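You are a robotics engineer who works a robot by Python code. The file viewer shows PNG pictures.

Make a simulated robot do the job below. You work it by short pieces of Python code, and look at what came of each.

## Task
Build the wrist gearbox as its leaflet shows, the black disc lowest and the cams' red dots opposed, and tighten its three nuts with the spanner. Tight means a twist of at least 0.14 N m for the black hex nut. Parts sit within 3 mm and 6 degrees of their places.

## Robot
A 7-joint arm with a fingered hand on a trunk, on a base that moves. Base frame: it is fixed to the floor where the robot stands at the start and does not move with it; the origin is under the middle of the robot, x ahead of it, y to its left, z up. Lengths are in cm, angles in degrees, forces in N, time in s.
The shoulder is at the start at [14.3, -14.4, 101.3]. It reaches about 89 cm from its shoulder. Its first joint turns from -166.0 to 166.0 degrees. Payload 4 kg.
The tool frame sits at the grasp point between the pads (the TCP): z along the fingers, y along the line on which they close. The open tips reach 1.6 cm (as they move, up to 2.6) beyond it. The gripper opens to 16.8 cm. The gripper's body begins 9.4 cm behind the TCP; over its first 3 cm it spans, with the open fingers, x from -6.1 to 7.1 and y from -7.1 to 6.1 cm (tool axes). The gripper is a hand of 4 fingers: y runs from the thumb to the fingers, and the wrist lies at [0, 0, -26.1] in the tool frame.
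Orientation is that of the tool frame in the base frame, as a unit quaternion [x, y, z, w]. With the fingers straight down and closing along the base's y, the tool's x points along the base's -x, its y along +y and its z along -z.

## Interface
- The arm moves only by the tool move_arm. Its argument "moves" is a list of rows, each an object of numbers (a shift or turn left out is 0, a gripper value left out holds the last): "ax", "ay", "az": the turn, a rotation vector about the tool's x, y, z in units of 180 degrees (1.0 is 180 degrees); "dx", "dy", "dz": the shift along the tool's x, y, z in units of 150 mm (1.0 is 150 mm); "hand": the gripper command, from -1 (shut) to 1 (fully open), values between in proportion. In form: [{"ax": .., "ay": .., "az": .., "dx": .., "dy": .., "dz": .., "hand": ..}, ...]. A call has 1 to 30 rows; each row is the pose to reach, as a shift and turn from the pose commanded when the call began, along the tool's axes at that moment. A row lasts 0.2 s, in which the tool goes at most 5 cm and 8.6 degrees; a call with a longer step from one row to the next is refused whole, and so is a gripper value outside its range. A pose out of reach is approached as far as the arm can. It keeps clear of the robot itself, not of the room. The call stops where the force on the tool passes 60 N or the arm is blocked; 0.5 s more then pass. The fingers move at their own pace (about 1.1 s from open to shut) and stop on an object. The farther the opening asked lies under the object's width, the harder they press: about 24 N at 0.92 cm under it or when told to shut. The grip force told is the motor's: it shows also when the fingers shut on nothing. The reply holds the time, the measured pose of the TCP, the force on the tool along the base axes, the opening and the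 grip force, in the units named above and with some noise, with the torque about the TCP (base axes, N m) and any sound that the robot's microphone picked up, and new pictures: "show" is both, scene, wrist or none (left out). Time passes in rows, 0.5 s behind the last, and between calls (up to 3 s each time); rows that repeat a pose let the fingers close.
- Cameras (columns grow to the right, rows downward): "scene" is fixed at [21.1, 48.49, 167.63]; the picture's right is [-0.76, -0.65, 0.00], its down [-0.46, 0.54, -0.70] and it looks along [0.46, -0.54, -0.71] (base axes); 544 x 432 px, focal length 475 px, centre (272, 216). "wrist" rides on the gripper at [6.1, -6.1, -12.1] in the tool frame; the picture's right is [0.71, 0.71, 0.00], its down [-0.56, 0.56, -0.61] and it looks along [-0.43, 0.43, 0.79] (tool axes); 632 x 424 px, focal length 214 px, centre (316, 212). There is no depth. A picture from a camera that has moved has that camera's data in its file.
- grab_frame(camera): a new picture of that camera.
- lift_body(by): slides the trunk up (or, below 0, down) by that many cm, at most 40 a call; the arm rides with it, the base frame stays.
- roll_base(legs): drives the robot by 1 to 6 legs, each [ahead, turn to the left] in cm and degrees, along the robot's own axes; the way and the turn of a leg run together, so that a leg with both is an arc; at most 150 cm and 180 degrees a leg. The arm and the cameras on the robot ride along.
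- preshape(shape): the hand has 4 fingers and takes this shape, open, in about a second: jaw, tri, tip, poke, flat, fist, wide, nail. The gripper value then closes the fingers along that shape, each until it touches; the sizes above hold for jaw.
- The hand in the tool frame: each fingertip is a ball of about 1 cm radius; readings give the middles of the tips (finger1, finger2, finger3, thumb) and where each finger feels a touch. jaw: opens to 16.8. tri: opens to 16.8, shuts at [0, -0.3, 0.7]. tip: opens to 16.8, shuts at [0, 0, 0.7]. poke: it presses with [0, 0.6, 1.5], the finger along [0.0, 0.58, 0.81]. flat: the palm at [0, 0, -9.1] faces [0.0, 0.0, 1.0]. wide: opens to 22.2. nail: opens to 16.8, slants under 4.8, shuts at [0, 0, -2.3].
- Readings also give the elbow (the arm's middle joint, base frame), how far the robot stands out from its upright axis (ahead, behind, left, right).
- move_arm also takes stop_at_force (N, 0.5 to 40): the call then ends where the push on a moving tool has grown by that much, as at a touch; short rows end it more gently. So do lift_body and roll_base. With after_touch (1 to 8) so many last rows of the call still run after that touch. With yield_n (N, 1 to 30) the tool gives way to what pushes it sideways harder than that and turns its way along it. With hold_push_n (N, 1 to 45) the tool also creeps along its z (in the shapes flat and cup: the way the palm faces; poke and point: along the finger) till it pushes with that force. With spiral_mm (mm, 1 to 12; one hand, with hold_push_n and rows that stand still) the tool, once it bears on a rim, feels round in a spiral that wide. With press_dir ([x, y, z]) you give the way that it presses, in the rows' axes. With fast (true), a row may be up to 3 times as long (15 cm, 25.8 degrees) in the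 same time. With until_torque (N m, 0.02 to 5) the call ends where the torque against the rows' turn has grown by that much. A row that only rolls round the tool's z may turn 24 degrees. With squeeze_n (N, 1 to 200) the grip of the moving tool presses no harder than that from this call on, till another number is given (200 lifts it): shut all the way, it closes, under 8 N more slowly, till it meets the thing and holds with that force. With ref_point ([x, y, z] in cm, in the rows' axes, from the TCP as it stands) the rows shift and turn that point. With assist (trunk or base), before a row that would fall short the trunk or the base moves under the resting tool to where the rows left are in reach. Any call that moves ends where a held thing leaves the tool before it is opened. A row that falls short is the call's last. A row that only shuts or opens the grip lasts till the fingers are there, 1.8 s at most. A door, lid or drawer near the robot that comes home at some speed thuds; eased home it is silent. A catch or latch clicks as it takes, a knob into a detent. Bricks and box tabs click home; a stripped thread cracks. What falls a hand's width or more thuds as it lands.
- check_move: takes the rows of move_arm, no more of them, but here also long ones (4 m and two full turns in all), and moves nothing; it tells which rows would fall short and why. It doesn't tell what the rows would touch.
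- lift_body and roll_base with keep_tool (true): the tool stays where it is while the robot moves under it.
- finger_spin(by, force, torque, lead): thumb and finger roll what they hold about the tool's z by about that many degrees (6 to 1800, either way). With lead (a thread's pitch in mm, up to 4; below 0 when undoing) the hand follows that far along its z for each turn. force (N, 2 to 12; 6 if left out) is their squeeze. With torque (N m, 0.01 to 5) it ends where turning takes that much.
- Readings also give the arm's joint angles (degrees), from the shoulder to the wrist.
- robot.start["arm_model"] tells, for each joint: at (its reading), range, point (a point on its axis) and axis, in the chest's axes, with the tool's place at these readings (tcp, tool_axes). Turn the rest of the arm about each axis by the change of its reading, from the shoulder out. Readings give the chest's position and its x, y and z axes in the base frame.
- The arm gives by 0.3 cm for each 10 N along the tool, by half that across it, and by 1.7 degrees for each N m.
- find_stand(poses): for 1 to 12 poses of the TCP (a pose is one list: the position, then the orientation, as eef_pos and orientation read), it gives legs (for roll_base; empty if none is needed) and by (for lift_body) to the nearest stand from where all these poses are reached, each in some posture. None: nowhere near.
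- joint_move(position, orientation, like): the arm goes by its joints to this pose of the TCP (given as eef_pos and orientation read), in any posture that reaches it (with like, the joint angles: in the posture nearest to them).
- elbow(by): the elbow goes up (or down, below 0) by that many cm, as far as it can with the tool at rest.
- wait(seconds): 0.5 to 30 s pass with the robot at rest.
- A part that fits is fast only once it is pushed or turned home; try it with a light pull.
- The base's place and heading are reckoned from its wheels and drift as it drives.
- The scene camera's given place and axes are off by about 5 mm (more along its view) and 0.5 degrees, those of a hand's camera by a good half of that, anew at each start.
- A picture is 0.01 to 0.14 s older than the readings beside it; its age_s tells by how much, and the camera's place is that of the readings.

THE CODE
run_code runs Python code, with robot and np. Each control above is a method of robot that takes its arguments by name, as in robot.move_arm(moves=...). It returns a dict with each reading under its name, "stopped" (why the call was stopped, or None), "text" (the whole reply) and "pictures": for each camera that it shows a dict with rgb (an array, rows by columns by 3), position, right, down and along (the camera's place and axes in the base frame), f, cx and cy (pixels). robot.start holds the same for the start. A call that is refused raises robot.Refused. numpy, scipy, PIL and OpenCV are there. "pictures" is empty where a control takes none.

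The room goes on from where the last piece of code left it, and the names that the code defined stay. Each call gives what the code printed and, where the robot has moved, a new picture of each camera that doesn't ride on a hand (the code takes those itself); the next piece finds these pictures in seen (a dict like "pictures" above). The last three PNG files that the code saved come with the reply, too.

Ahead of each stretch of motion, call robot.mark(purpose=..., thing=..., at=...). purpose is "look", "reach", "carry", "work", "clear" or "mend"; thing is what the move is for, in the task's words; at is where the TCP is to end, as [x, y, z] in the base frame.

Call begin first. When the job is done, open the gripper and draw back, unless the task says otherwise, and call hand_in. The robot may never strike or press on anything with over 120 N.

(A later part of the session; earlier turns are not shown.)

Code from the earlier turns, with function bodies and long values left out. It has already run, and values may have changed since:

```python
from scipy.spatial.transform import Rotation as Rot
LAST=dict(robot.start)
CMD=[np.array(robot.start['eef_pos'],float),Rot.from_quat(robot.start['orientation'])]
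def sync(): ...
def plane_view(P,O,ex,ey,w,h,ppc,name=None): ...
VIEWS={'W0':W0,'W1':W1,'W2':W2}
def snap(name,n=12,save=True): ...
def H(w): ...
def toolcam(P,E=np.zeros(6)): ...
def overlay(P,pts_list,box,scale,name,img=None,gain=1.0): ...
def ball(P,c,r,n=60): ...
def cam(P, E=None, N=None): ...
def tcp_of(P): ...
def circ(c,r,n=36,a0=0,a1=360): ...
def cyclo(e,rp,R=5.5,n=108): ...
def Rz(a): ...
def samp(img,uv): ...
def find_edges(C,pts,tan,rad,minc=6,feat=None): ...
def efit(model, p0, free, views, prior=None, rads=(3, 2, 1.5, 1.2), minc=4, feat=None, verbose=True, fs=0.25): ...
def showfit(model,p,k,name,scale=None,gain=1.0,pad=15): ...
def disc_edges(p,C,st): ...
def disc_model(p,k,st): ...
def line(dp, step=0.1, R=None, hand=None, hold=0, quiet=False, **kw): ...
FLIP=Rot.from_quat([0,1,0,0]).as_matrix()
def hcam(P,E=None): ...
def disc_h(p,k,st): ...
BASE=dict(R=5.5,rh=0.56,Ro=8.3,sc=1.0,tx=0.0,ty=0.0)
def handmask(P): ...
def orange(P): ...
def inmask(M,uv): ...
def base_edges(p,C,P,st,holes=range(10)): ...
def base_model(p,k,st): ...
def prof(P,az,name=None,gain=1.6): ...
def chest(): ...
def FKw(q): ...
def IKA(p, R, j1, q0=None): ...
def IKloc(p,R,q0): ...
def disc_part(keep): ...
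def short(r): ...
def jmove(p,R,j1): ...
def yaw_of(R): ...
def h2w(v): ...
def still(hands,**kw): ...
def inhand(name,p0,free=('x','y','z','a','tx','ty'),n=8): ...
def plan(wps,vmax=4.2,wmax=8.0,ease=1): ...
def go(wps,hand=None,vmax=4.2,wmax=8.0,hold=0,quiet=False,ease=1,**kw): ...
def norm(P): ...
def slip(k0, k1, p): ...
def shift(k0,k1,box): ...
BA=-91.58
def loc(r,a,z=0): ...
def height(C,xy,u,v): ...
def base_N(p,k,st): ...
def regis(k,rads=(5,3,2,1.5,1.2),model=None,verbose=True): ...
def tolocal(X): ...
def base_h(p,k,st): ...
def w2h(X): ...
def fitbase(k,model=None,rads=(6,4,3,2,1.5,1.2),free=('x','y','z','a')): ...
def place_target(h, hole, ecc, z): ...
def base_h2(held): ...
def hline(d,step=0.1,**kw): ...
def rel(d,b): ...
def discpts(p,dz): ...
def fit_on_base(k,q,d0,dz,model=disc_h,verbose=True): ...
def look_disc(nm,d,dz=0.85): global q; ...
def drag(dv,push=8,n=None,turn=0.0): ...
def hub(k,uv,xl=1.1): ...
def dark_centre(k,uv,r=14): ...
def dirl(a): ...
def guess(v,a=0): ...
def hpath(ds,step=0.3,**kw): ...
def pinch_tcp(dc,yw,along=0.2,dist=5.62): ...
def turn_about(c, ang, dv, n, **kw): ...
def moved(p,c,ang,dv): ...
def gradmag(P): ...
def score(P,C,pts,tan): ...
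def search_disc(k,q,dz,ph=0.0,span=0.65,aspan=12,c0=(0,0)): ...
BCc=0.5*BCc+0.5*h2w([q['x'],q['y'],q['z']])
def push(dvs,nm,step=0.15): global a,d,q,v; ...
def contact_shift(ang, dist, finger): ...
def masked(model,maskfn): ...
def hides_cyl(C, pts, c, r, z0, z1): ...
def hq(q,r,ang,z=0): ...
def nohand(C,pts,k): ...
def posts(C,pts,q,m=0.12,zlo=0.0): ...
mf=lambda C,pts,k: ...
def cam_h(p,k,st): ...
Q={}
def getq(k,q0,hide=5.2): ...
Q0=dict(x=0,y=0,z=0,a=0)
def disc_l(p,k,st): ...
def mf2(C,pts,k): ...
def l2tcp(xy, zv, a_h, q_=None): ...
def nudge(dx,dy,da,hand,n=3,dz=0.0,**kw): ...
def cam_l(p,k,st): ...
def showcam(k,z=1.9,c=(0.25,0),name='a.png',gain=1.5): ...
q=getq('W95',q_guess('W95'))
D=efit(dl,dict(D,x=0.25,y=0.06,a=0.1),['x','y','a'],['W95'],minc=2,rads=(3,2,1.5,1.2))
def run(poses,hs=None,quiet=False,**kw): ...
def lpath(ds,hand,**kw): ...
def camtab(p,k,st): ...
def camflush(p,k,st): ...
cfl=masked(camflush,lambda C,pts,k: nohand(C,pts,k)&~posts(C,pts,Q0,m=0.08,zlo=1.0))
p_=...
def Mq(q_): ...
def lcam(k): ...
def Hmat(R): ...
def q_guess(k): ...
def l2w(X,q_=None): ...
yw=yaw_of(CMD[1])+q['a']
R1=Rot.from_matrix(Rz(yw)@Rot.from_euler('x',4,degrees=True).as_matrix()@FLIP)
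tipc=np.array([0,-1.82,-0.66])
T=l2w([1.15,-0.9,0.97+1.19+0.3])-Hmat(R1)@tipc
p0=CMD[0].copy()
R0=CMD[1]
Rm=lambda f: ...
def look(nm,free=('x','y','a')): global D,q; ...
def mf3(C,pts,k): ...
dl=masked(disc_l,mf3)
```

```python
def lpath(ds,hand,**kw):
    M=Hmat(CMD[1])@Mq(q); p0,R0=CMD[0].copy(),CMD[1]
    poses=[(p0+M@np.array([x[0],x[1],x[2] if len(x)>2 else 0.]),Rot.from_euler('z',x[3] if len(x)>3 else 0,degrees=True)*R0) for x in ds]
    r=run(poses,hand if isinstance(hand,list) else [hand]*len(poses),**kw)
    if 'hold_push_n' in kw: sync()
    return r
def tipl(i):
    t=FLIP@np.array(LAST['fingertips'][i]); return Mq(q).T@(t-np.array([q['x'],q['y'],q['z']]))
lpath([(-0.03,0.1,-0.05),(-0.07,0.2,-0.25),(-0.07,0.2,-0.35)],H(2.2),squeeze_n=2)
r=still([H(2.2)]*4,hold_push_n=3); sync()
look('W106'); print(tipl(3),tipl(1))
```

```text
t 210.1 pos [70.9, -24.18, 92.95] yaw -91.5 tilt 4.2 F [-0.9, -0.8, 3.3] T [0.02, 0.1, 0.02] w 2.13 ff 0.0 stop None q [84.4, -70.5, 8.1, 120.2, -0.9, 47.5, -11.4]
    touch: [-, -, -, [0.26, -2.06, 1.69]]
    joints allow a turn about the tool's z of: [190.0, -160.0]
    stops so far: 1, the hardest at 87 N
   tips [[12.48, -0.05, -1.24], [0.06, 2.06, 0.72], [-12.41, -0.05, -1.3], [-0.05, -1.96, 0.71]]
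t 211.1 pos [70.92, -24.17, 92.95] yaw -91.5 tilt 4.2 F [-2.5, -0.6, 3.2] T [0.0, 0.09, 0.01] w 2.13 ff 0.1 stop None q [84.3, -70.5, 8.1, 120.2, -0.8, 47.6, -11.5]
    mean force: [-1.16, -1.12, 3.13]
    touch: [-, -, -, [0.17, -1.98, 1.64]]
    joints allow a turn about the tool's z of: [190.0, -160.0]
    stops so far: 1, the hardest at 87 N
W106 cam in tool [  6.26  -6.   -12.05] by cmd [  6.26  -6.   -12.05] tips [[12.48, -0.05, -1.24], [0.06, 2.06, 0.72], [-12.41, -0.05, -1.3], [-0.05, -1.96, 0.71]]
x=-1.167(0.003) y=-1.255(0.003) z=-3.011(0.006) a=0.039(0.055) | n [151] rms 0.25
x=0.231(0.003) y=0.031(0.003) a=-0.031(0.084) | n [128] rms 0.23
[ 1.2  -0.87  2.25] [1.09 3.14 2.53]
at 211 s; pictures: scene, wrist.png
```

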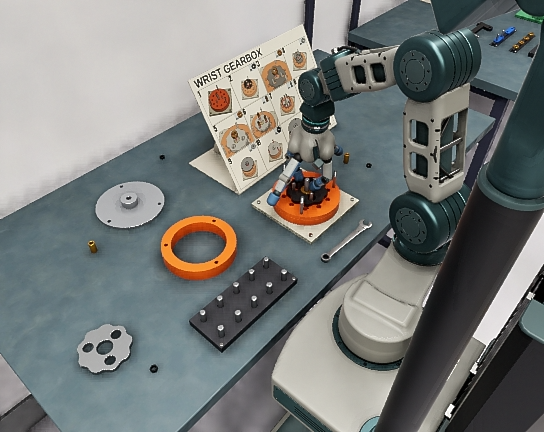

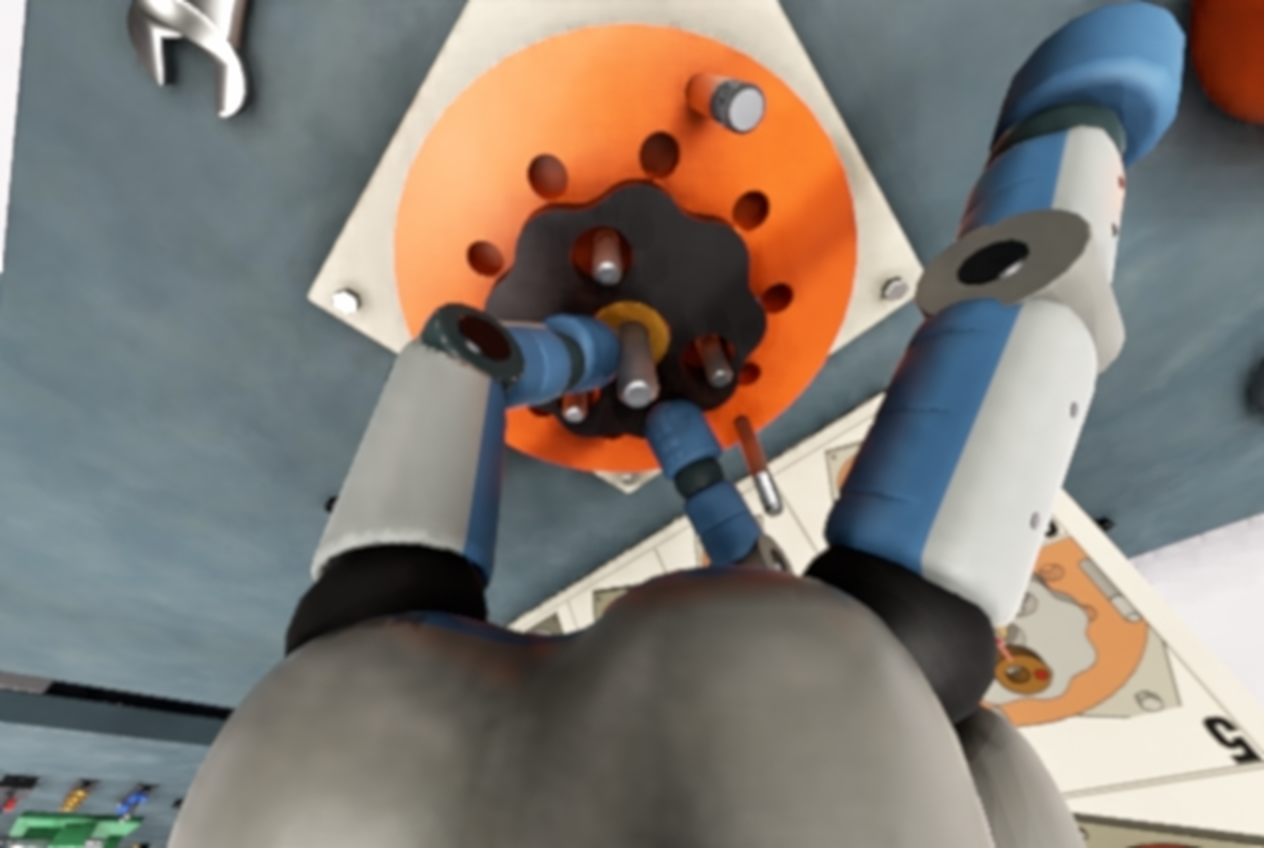

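```python
lpath([(-0.03,-0.05),(-0.06,-0.10),(-0.09,-0.15),(-0.125,-0.2),(-0.125,-0.2)],H(2.2),hold_push_n=3)
look('W107'); print(tipl(3))
lpath([(0,0,0.4),(0.05,-0.3,0.6),(0.05,-0.8,0.7),(0.05,-0.9,0.7)],[H(2.3),H(3.0),H(4.5),H(4.5)],squeeze_n=8)
look('W108')
p_=efit(cfl,dict(x=0.235,y=0.03,z=0.97,r=1.52,a=2,rd=0.965,rr=0.29),['x','y','r','a','rd'],['W108'],minc=3,rads=(2,1.5,1.2))
showfit(cfl,p_,'W108','a.png',gain=1.6)
```

```text
t 212.5 pos [70.79, -23.96, 92.79] yaw -91.5 tilt 4.3 F [-0.1, -2.1, 2.0] T [0.0, 0.02, 0.05] w 2.21 ff 0.1 stop None q [84.5, -70.7, 7.9, 120.6, -0.9, 47.3, -11.4]
    touch: [-, -, -, [0.27, -1.86, 1.43]]
    joints allow a turn about the tool's z of: [190.0, -160.0]
    stops so far: 1, the hardest at 87 N
   tips [[12.48, -0.05, -1.24], [0.06, 2.06, 0.72], [-12.41, -0.05, -1.3], [0.04, -1.95, 0.62]]
W107 cam in tool [  6.12  -5.99 -12.05] by cmd [  6.12  -5.99 -12.05] tips [[12.48, -0.05, -1.24], [0.06, 2.06, 0.72], [-12.41, -0.05, -1.3], [0.04, -1.95, 0.62]]
x=-1.105(0.003) y=-1.113(0.003) z=-2.946(0.007) a=-0.006(0.056) | n [150] rms 0.27
x=0.231(0.003) y=0.028(0.003) a=-0.055(0.081) | n [133] rms 0.25
[ 1.05 -1.01  2.26]
t 213.7 pos [69.93, -23.91, 93.6] yaw -91.5 tilt 4.3 F [-0.3, 0.2, -0.3] T [-0.01, -0.02, 0.0] w 4.44 ff 0.1 stop None q [85.3, -71.3, 5.6, 121.9, -1.0, 48.3, -11.5]
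    joints allow a turn about the tool's z of: [190.0, -160.0]
    stops so far: 1, the hardest at 87 N
   tips [[12.48, -0.05, -1.24], [0.04, 3.18, 0.73], [-12.41, -0.05, -1.3], [-0.01, -3.25, 0.71]]
W108 cam in tool [  6.15  -6.13 -12.  ] by cmd [  6.23  -6.08 -12.11] tips [[12.48, -0.05, -1.24], [0.04, 3.18, 0.73], [-12.41, -0.05, -1.3], [-0.01, -3.25, 0.71]]
x=-1.034(0.003) y=-0.214(0.003) z=-3.738(0.008) a=-0.011(0.058) | n [131] rms 0.28
x=0.227(0.003) y=0.033(0.004) a=0.117(0.085) | n [165] rms 0.25
x=0.235(0.006) y=0.026(0.007) r=1.533(0.005) a=7.738(0.713) rd=0.981(0.013) | n [58] rms 0.18
at 214 s; pictures: scene, wrist.png, a.png
```

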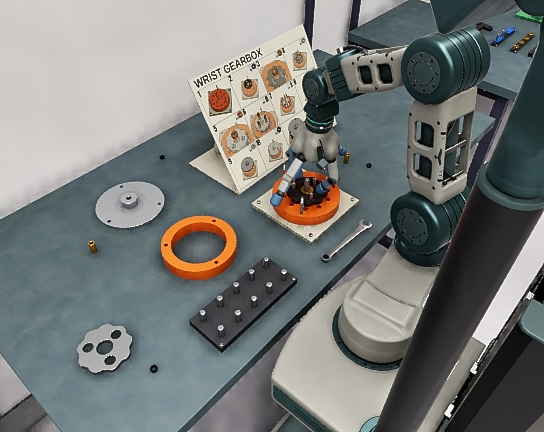

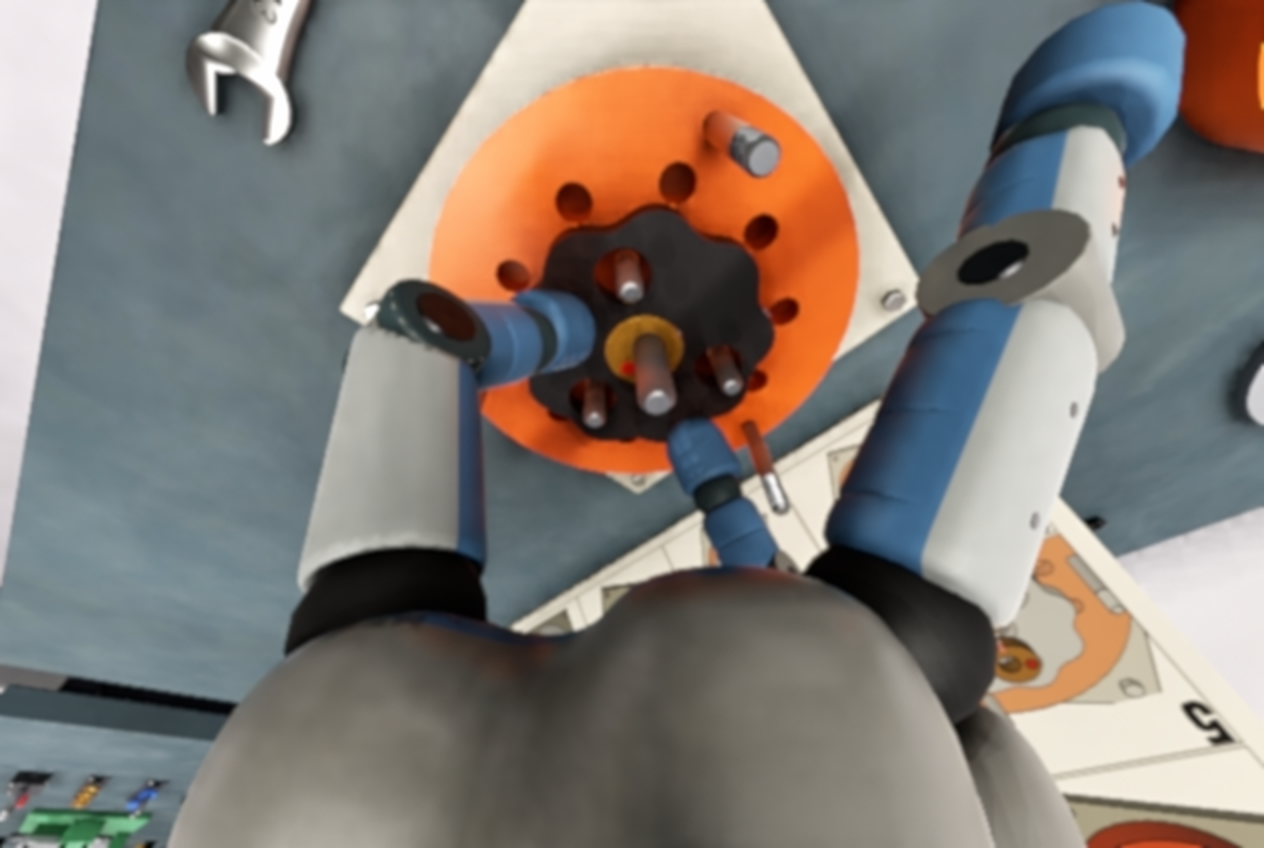

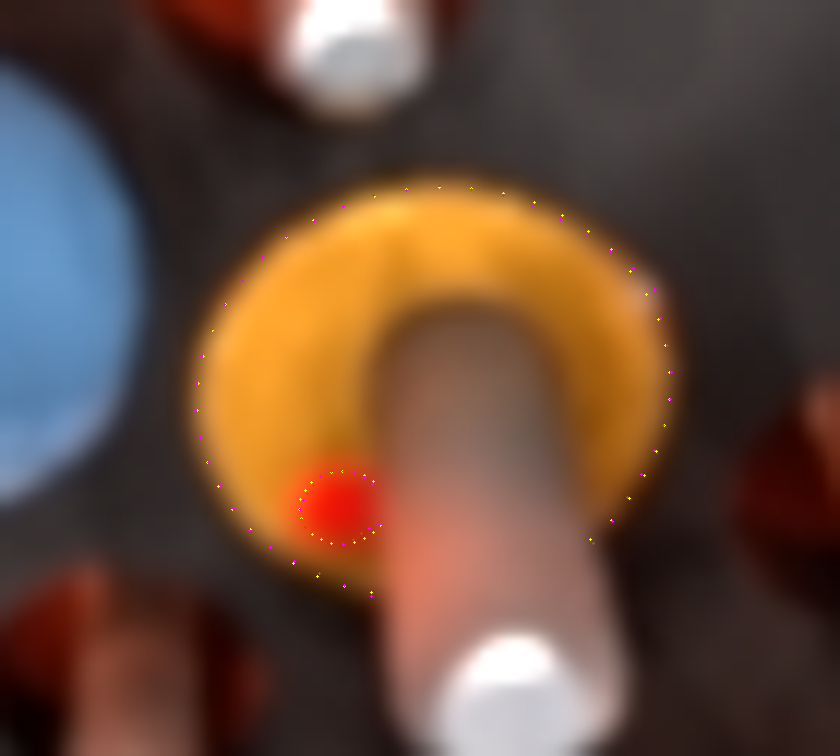

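```python
yw=yaw_of(CMD[1])+q['a']
R1=Rot.from_matrix(Rz(BA)@Rot.from_euler('x',-3.5,degrees=True).as_matrix()@FLIP)
tipc=np.array([0,2.05,-0.70])
T=l2w([1.2,1.0,2.24+0.3])-Hmat(R1)@tipc; print(T,CMD[0])
robot.mark(purpose='work',thing='first cam',at=list(map(float,T-[0,0,0.3])))
p0=CMD[0].copy(); R0=CMD[1]; Rm=lambda f: R0*Rot.from_rotvec((R0.inv()*R1).as_rotvec()*f)
pa=p0+Rz(BA)@np.array([0.5,-0.2,0]); pb=T+Rz(BA)@np.array([0.35,0.2,0.2])
run([(pa,Rm(0.5)),(pa,R1),(pb,R1),(pb,R1),(T,R1),(T-[0,0,0.15],R1)],[H(2.2)]*6,squeeze_n=8)
r=still([H(2.2)]*4,hold_push_n=4); sync()
def lookcam(nm):
    global cp
    look(nm); print('finger2',tipl(1),'thumb',tipl(3))
    cp=efit(cfl,dict(x=D['x'],y=D['y'],z=0.97,r=1.53,a=cp['a'],rd=0.98,rr=0.29),['x','y','a'],[nm],minc=3,rads=(2,1.5,1.2))
    showfit(cfl,cp,nm,'a.png',gain=1.6)
cp=p_; lookcam('W109')
```

```text
[ 68.95 -24.15  93.1 ] [ 69.89 -23.99  93.49]
t 215.3 pos [69.03, -24.2, 92.97] yaw -91.6 tilt 3.3 F [0.0, 0.1, -0.3] T [-0.02, 0.0, 0.01] w 2.42 ff 0.3 stop None q [82.1, -68.2, 9.8, 118.0, 0.8, 55.6, -12.8]
    joints allow a turn about the tool's z of: [190.0, -160.0]
    stops so far: 1, the hardest at 87 N
   tips [[12.23, 0.02, -1.13], [0.01, 1.79, 0.46], [-12.21, 0.02, -1.22], [-0.01, -1.93, 0.68]]
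t 216.3 pos [69.14, -24.16, 92.74] yaw -91.5 tilt 3.1 F [0.0, 0.2, 5.1] T [-0.02, -0.08, 0.02] w 2.17 ff 0.0 stop None q [82.2, -68.2, 9.8, 118.2, 0.8, 55.1, -12.8]
    mean force: [0.59, -0.27, 2.92]
    touch: [-, [-0.1, 1.97, 1.74], -, -]
    joints allow a turn about the tool's z of: [190.0, -160.0]
    stops so far: 1, the hardest at 87 N
W109 cam in tool [  6.25  -6.23 -12.11] by cmd [  6.25  -6.23 -12.11] tips [[12.44, 0.05, -1.27], [-0.03, 1.81, 0.62], [-12.41, -0.02, -1.25], [0.09, -1.95, 0.74]]
x=-1.232(0.003) y=1.038(0.003) z=-2.941(0.007) a=0.016(0.051) | n [164] rms 0.24
x=0.232(0.003) y=0.029(0.004) a=0.014(0.085) | n [163] rms 0.25
finger2 [1.27 0.89 2.27] thumb [ 1.15 -2.87  2.35]
x=0.251(0.005) y=0.031(0.006) a=8.479(0.698) | n [56] rms 0.20
at 216 s; pictures: scene, wrist.png, a.png
```

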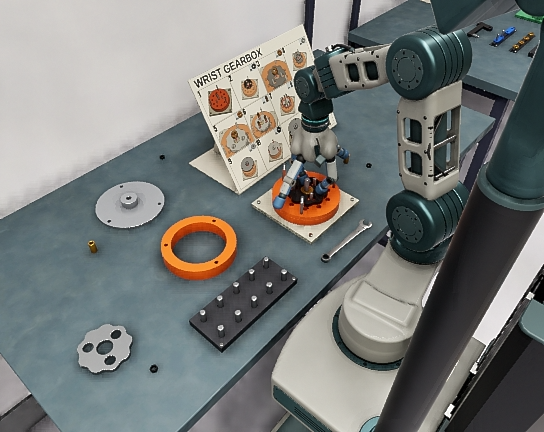

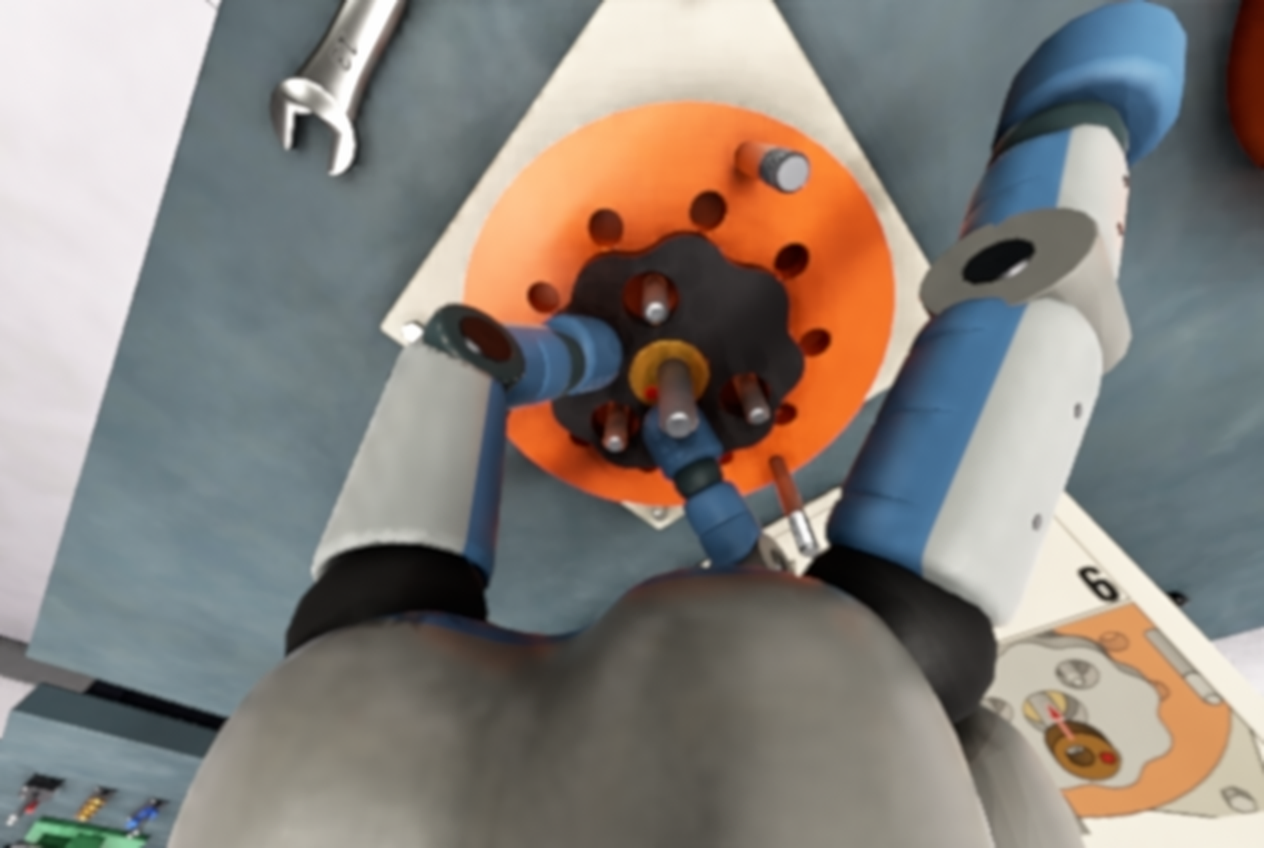

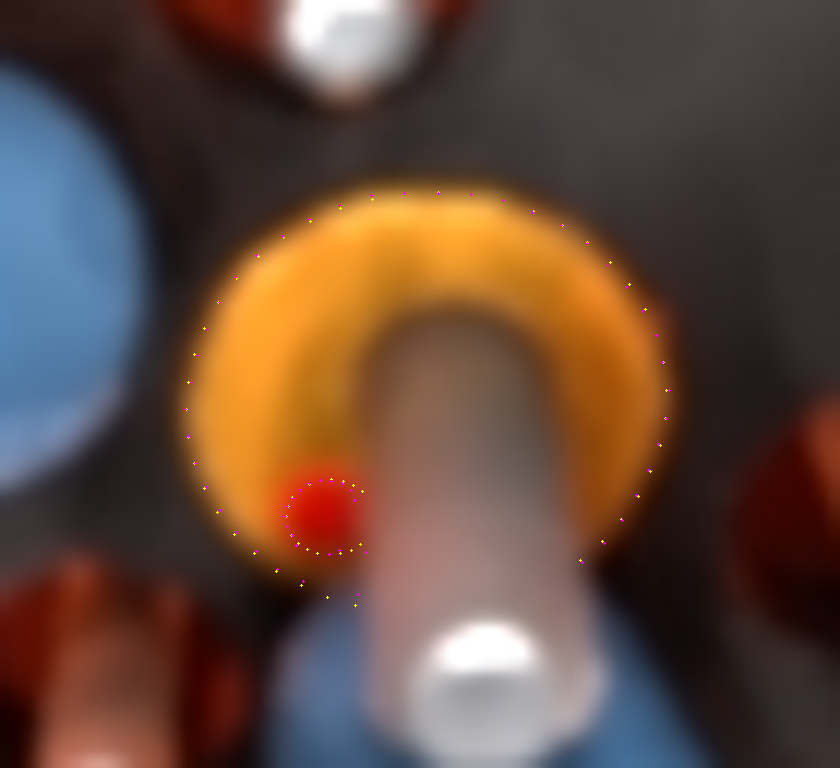

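```python
dv=np.array([0.5,-0.87])
lpath([tuple(dv*s) for s in (0.08,0.16,0.24,0.3)],H(2.2),hold_push_n=4)
lookcam('W110')
```

```text
t 217.3 pos [68.86, -24.22, 92.89] yaw -91.5 tilt 3.1 F [0.4, 0.6, 3.3] T [0.01, -0.09, 0.02] w 2.25 ff 0.1 stop None q [82.5, -68.2, 9.5, 118.4, 0.7, 55.2, -13.2]
    touch: [-, [-0.26, 2.29, 1.82], -, -]
    joints allow a turn about the tool's z of: [190.0, -160.0]
    stops so far: 1, the hardest at 87 N
   tips [[12.44, 0.05, -1.27], [0.01, 2.14, 0.66], [-12.41, -0.02, -1.25], [0.09, -1.95, 0.74]]
W110 cam in tool [  6.16  -6.11 -12.  ] by cmd [  6.16  -6.11 -12.  ] tips [[12.44, 0.05, -1.27], [0.01, 2.14, 0.66], [-12.41, -0.02, -1.25], [0.09, -1.95, 0.74]]
x=-1.359(0.003) y=1.287(0.003) z=-3.022(0.007) a=-0.084(0.052) | n [167] rms 0.26
x=0.228(0.003) y=0.031(0.004) a=0.028(0.089) | n [159] rms 0.27
finger2 [1.36 0.98 2.31] thumb [ 1.29 -3.11  2.45]
x=0.240(0.006) y=0.025(0.006) a=9.981(0.812) | n [52] rms 0.20
at 217 s; pictures: scene, wrist.png, a.png
```

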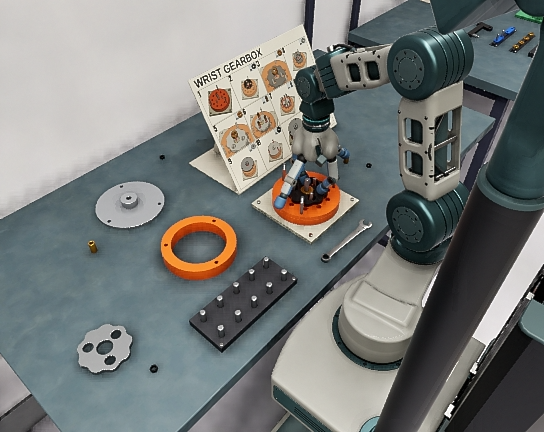

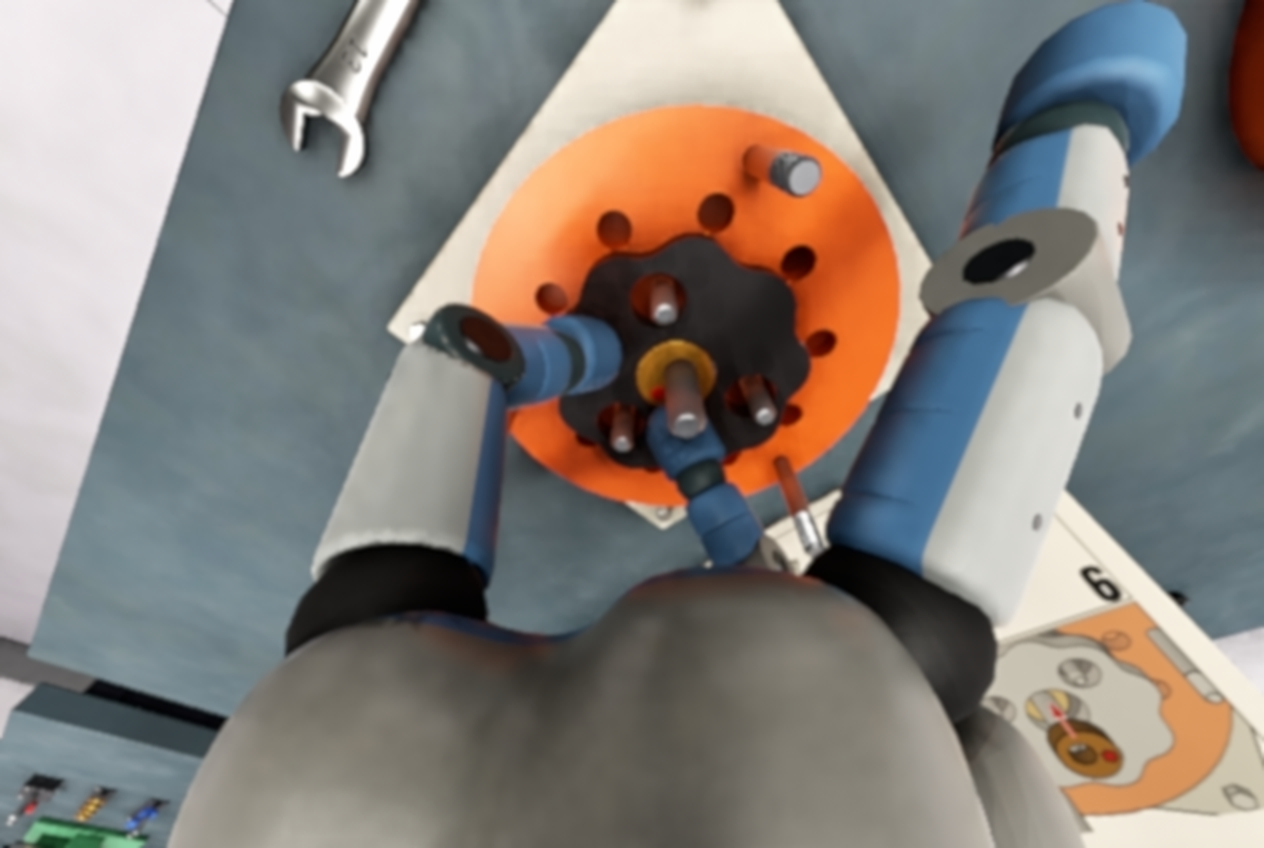

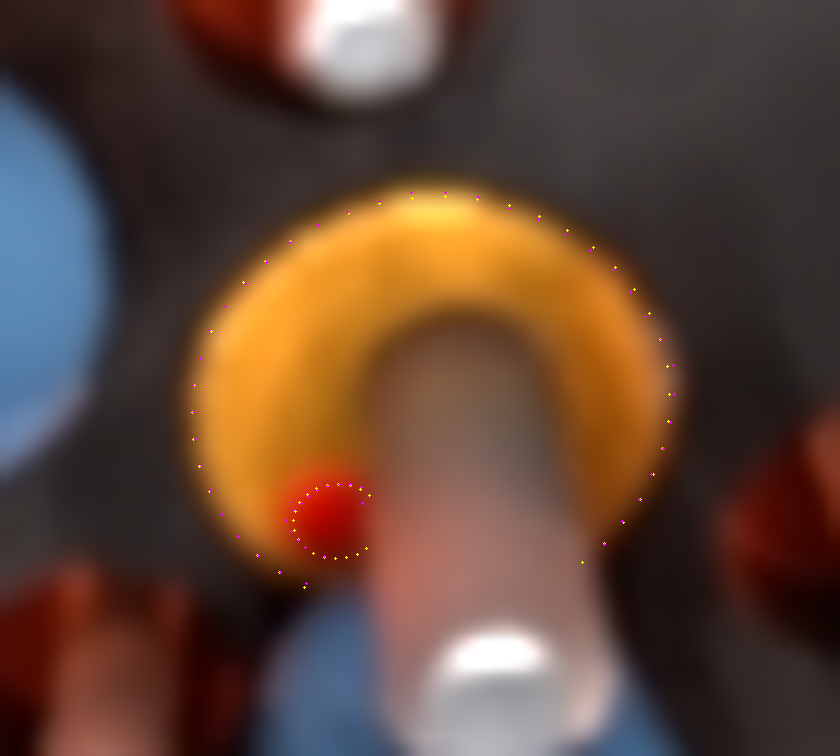

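```python
def ratio_img(P):
    im=np.asarray(P['rgb']).astype(float); r=im[...,1]/(im[...,0]+4); return np.repeat((255*np.clip(r,0,1))[...,None],3,2)
def dotfit(C,c0,z,okfn=None,rr=0.29,free=('x','y')):
    C2=dict(C,rgb=ratio_img(C))
    def m(p,k,st):
        pts,tan,nn=circ((p['x'],p['y'],z),p['rr'],32)
        ok=st if st is not None else (okfn(C2,pts) if okfn else np.ones(32,bool))
        return C2,pts,tan,ok,ok
    p=efit(m,dict(x=c0[0],y=c0[1],rr=rr),list(free),['_'],minc=6,rads=(2.5,1.5,1.2),verbose=False); return p
for k,x,y,a_ in [('W79',-0.14,-0.09,0),('W80',-0.196,-0.067,30),('W81',-0.068,-0.086,30),('W82',0.058,-0.067,30),('W83',-0.126,-0.025,8)]:
    z=86.92-VIEWS[k]['rd']['eef_pos'][2]
    p_=dotfit(hcam(VIEWS[k]),np.array([x,y,0])+Rz(a_)@[0.95,0,0],z,free=('x','y','rr')); dx,dy=p_['x']-x,p_['y']-y
    print(k,'rd %.3f a %.1f rr %.3f'%(np.hypot(dx,dy),np.degrees(np.arctan2(dy,dx)),p_['rr']))
def dotl(k,c=(0.232,0.03),z=0.97,a0=5,zlo=1.0):
    p_=dotfit(lcam(k),np.array([*c,0])+Rz(a0)@[0.96,0,0],z,okfn=lambda C,pts:~posts(C,pts,Q0,m=0.16,zlo=zlo),rr=0.305); dx,dy=p_['x']-c[0],p_['y']-c[1]
    print(k,'dot',round(p_['x'],3),round(p_['y'],3),'rd %.3f a %.1f'%(np.hypot(dx,dy),np.degrees(np.arctan2(dy,dx))),int(p_['_data'][0][3].sum())); return np.degrees(np.arctan2(dy,dx))
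for k in ['W104','W108','W109','W110']: dotl(k)
```

```text
W79 rd 0.970 a 0.0 rr 0.318
W80 rd 0.962 a 30.4 rr 0.304
W81 rd 0.950 a 29.8 rr 0.299
W82 rd 0.952 a 30.1 rr 0.302
W83 rd 0.952 a 8.1 rr 0.307
W104 dot 1.206 0.141 rd 0.981 a 6.5 21
W108 dot 1.2 0.165 rd 0.978 a 7.9 21
W109 dot 1.205 0.166 rd 0.983 a 7.9 20
W110 dot 1.204 0.16 rd 0.980 a 7.6 19
at 217 s; pictures: none, as the robot has not moved
```

```python
n0=111
for i in range(3):
    dv=np.array([0.2,-1.0])
    lpath([tuple(dv*s) for s in (0.08,0.16,0.24)],H(2.2),hold_push_n=3)
    nm='W%d'%(n0+i); look(nm); print('finger2',tipl(1),'thumb',tipl(3)); a_=dotl(nm,(D['x'],D['y']))
    if a_<6.0 or LAST['stopped']: break
showcam(nm,z=0.97)
```

```text
t 218.4 pos [68.56, -24.42, 92.98] yaw -91.5 tilt 2.9 F [2.9, 1.6, 4.9] T [0.02, -0.16, 0.04] w 2.09 ff 0.1 stop None q [82.8, -68.3, 8.9, 118.9, 0.7, 55.1, -13.3]
    touch: [-, [-0.25, 2.38, 1.85], -, -]
    joints allow a turn about the tool's z of: [190.0, -160.0]
    stops so far: 1, the hardest at 87 N
   tips [[12.44, 0.05, -1.27], [0.03, 2.3, 0.73], [-12.41, -0.02, -1.25], [0.09, -1.95, 0.74]]
W111 cam in tool [  6.31  -6.24 -12.04] by cmd [  6.31  -6.24 -12.04] tips [[12.44, 0.05, -1.27], [0.03, 2.3, 0.73], [-12.41, -0.02, -1.25], [0.09, -1.95, 0.74]]
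x=-1.399(0.003) y=1.533(0.004) z=-3.141(0.007) a=-0.136(0.055) | n [157] rms 0.26
x=0.226(0.003) y=0.037(0.004) a=0.170(0.087) | n [160] rms 0.26
finger2 [1.38 0.89 2.36] thumb [ 1.33 -3.35  2.57]
W111 dot 1.217 0.192 rd 1.003 a 8.9 20
t 219.3 pos [68.33, -24.38, 92.74] yaw -91.7 tilt 3.1 F [0.5, 0.4, 2.4] T [0.03, -0.06, 0.04] w 2.12 ff 0.1 stop None q [83.0, -68.4, 8.8, 119.3, 0.8, 55.1, -13.4]
    touch: [-, [-0.19, 2.06, 1.83], -, -]
    joints allow a turn about the tool's z of: [190.0, -160.0]
    stops so far: 1, the hardest at 87 N
   tips [[12.44, 0.05, -1.27], [0.03, 1.98, 0.71], [-12.41, -0.02, -1.25], [0.09, -1.95, 0.74]]
W112 cam in tool [  6.13  -6.21 -12.11] by cmd [  6.13  -6.21 -12.11] tips [[12.44, 0.05, -1.27], [0.03, 1.98, 0.71], [-12.41, -0.02, -1.25], [0.09, -1.95, 0.74]]
x=-1.504(0.003) y=1.843(0.004) z=-2.985(0.007) a=0.033(0.056) | n [146] rms 0.26
x=0.230(0.003) y=0.023(0.004) a=0.068(0.082) | n [159] rms 0.26
finger2 [1.49 0.26 2.26] thumb [ 1.42 -3.67  2.44]
W112 dot 1.196 0.121 rd 0.972 a 5.8 16
at 219 s; pictures: scene, wrist.png, a.png
```

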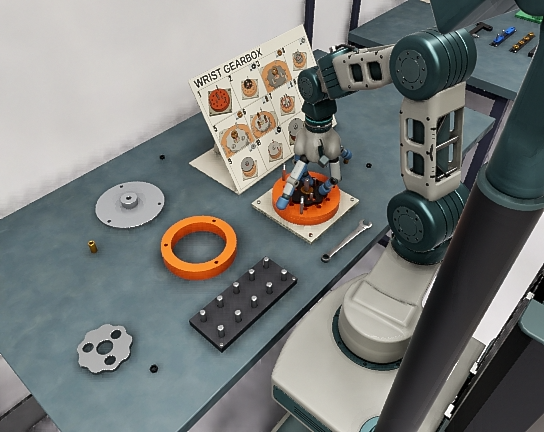

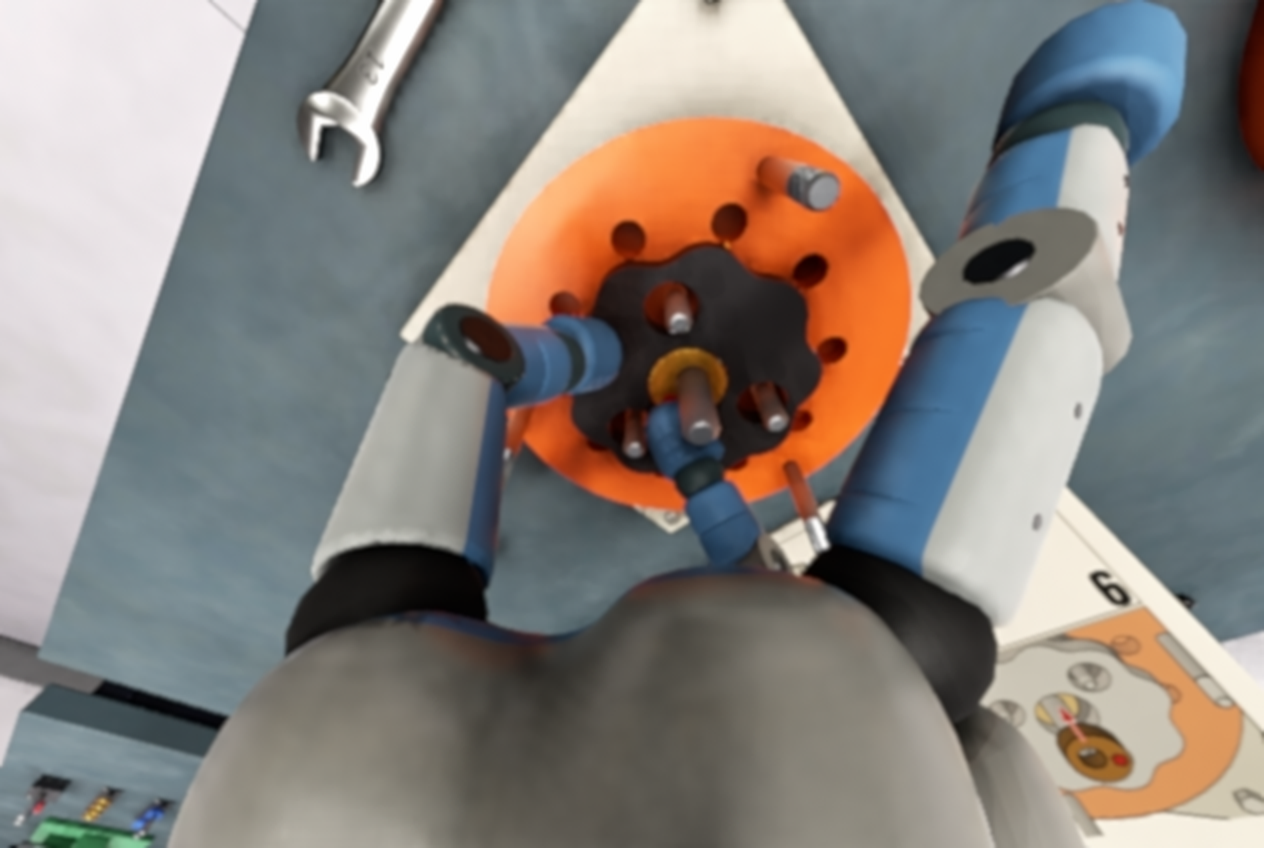

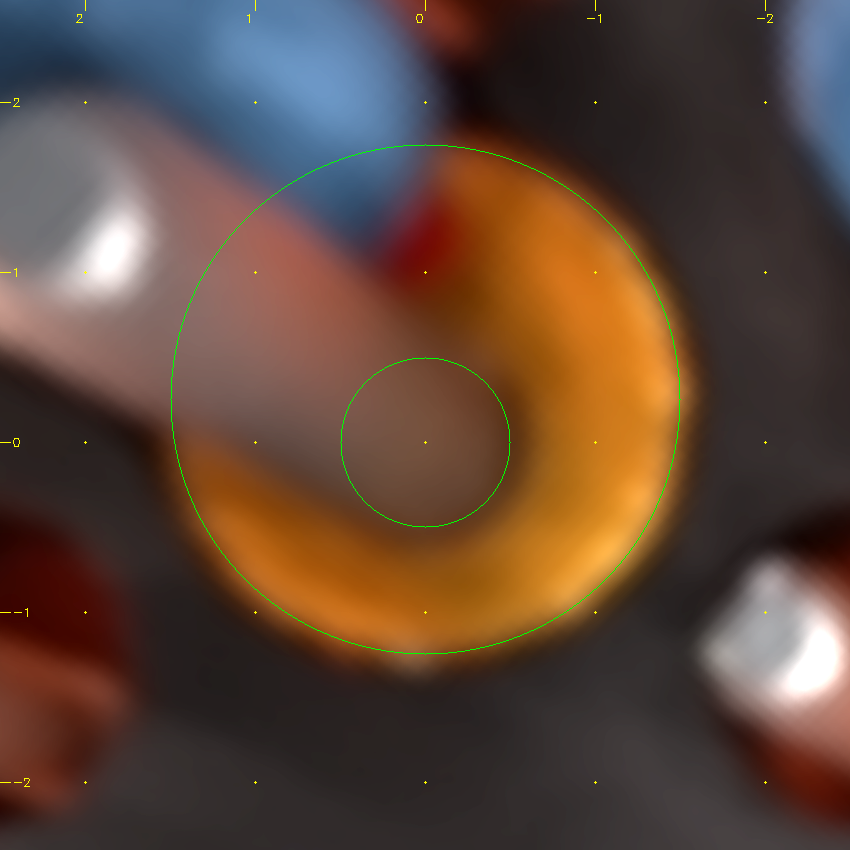

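```python
lpath([(0,0,0.35),(-0.15,0.4,0.4),(-0.35,0.82,0.35)],H(2.2))
look('W113'); print('finger2',tipl(1),'thumb',tipl(3)); a_=dotl('W113',(D['x'],D['y'])); showcam('W113',z=0.97)
```

```text
t 220.3 pos [69.22, -24.08, 93.21] yaw -91.7 tilt 3.4 F [-0.2, -0.4, 0.2] T [-0.04, 0.04, 0.0] w 2.09 ff 0.1 stop None q [81.6, -67.8, 9.3, 117.9, 0.8, 56.2, -12.6]
    joints allow a turn about the tool's z of: [190.0, -160.0]
    stops so far: 1, the hardest at 87 N
   tips [[12.44, 0.05, -1.27], [0.03, 1.98, 0.71], [-12.41, -0.02, -1.25], [0.09, -1.95, 0.74]]
W113 cam in tool [  6.29  -6.21 -12.06] by cmd [  6.27  -6.08 -12.22] tips [[12.44, 0.05, -1.27], [0.03, 1.98, 0.71], [-12.41, -0.02, -1.25], [0.09, -1.95, 0.74]]
x=-1.093(0.003) y=1.028(0.003) z=-3.334(0.007) a=0.057(0.052) | n [165] rms 0.26
x=0.235(0.003) y=0.019(0.003) a=0.050(0.083) | n [159] rms 0.25
finger2 [1.08 1.09 2.56] thumb [ 1.01 -2.84  2.75]
W113 dot 1.199 0.138 rd 0.971 a 7.0 20
at 220 s; pictures: scene, wrist.png, a.png
```

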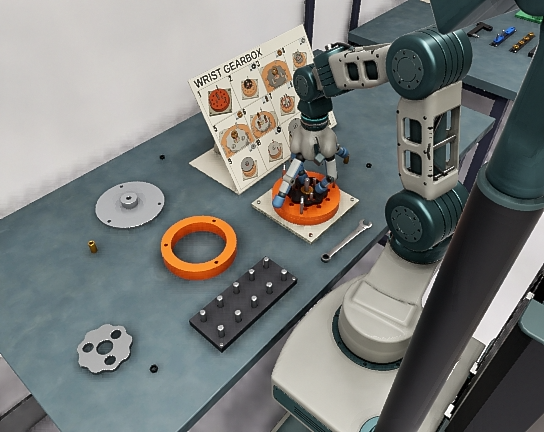

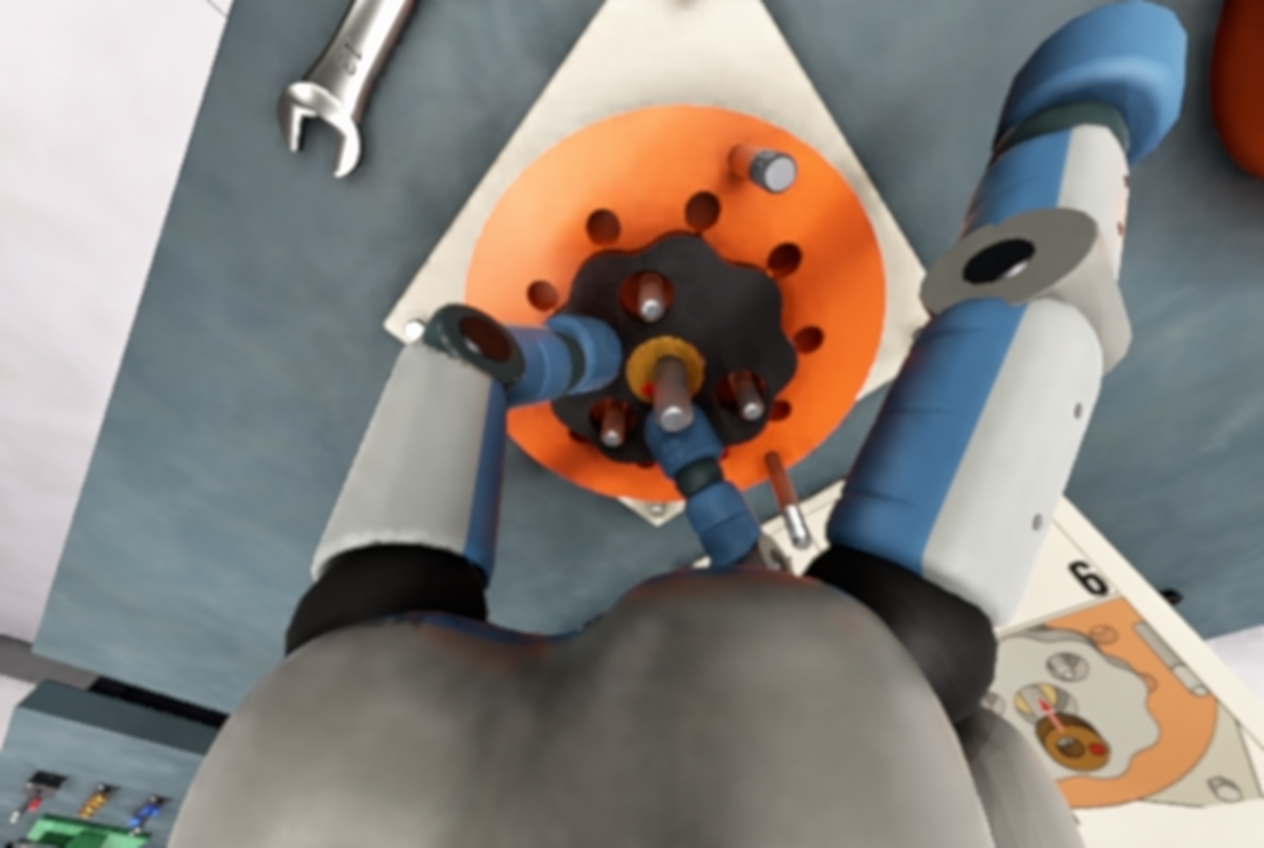

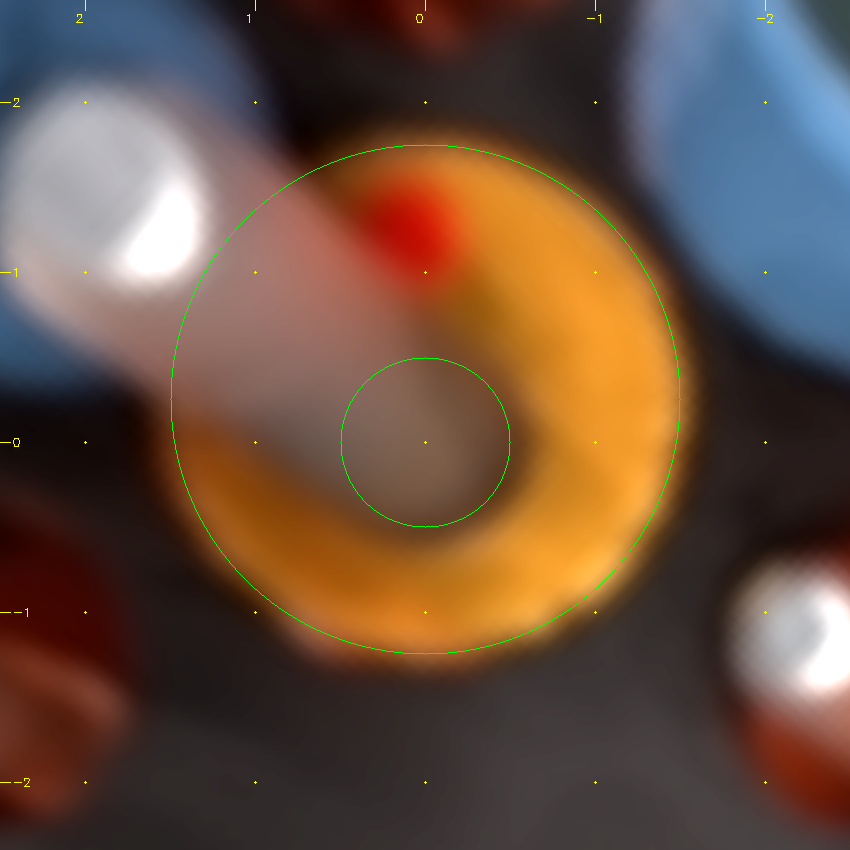

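```python
lpath([(0.1,-0.2,-0.15),(0.13,-0.26,-0.4),(0.15,-0.3,-0.58),(0.2,-0.45,-0.58),(0.25,-0.6,-0.58)],H(2.2))
n0=114
for i in range(4):
    nm='W%d'%(n0+i); look(nm); print('finger2',tipl(1),'thumb',tipl(3)); a_=dotl(nm,(D['x'],D['y']))
    if a_<4.5 or LAST['stopped'] or i==3 or LAST['ft_force'][2]>18 or tipl(1)[1]<0.55: break
    lpath([(0.03,-0.08),(0.06,-0.16)],H(2.2))
showcam(nm,z=0.97)
```

```text
t 221.6 pos [68.64, -24.22, 92.89] yaw -91.5 tilt 3.0 F [1.8, -0.6, 6.1] T [0.01, -0.14, -0.01] w 2.21 ff 0.0 stop None q [82.4, -68.1, 8.9, 119.3, 0.7, 54.7, -13.2]
    touch: [-, [-0.16, 2.12, 1.67], -, -]
    joints allow a turn about the tool's z of: [190.0, -160.0]
    stops so far: 1, the hardest at 87 N
   tips [[12.44, 0.05, -1.27], [0.02, 2.1, 0.63], [-12.41, -0.02, -1.25], [0.09, -1.95, 0.74]]
W114 cam in tool [  6.27  -6.08 -11.9 ] by cmd [  6.33  -6.06 -12.26] tips [[12.44, 0.05, -1.27], [0.02, 2.1, 0.63], [-12.41, -0.02, -1.25], [0.09, -1.95, 0.74]]
x=-1.327(0.003) y=1.470(0.004) z=-2.938(0.008) a=-0.095(0.059) | n [146] rms 0.26
x=0.224(0.003) y=0.029(0.004) a=0.173(0.088) | n [155] rms 0.25
finger2 [1.32 0.76 2.26] thumb [ 1.25 -3.3   2.37]
W114 dot 1.198 0.185 rd 0.986 a 9.1 22
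t 222.2 pos [68.47, -24.2, 92.93] yaw -91.5 tilt 2.8 F [2.4, 2.1, 8.3] T [0.02, -0.21, 0.05] w 2.07 ff 0.0 stop None q [82.6, -68.1, 8.6, 119.5, 0.6, 54.7, -13.4]
    touch: [-, [-0.2, 2.27, 1.81], -, -]
    joints allow a turn about the tool's z of: [190.0, -160.0]
    stops so far: 1, the hardest at 87 N
   tips [[12.44, 0.05, -1.27], [0.01, 2.09, 0.72], [-12.41, -0.02, -1.25], [0.09, -1.95, 0.74]]
W115 cam in tool [  5.91  -5.98 -12.02] by cmd [  6.06  -6.   -12.41] tips [[12.44, 0.05, -1.27], [0.01, 2.09, 0.72], [-12.41, -0.02, -1.25], [0.09, -1.95, 0.74]]
x=-1.392(0.003) y=1.615(0.004) z=-3.027(0.008) a=-0.158(0.062) | n [140] rms 0.26
x=0.229(0.003) y=0.032(0.004) a=0.289(0.090) | n [163] rms 0.27
finger2 [1.39 0.6  2.27] thumb [ 1.32 -3.43  2.47]
W115 dot 1.236 0.144 rd 1.013 a 6.3 24
t 223.1 pos [68.28, -24.39, 92.78] yaw -91.4 tilt 3.0 F [1.7, 2.2, 6.1] T [0.03, -0.11, 0.06] w 2.18 ff 0.0 stop None q [82.8, -68.1, 8.5, 119.7, 0.6, 54.7, -13.6]
    touch: [-, [-0.13, 2.12, 1.68], -, -]
    joints allow a turn about the tool's z of: [190.0, -160.0]
    stops so far: 1, the hardest at 87 N
   tips [[12.44, 0.05, -1.27], [0.01, 2.09, 0.72], [-12.41, -0.02, -1.25], [0.09, -1.95, 0.74]]
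W116 cam in tool [  6.14  -6.13 -12.07] by cmd [  6.11  -6.14 -12.34] tips [[12.44, 0.05, -1.27], [0.01, 2.09, 0.72], [-12.41, -0.02, -1.25], [0.09, -1.95, 0.74]]
x=-1.456(0.003) y=1.843(0.004) z=-2.935(0.008) a=-0.113(0.061) | n [140] rms 0.26
x=0.261(0.003) y=0.007(0.004) a=-0.131(0.087) | n [155] rms 0.27
finger2 [1.46 0.37 2.19] thumb [ 1.38 -3.67  2.39]
W116 dot 1.186 0.097 rd 0.930 a 5.6 16
at 223 s; pictures: scene, wrist.png, a.png
```

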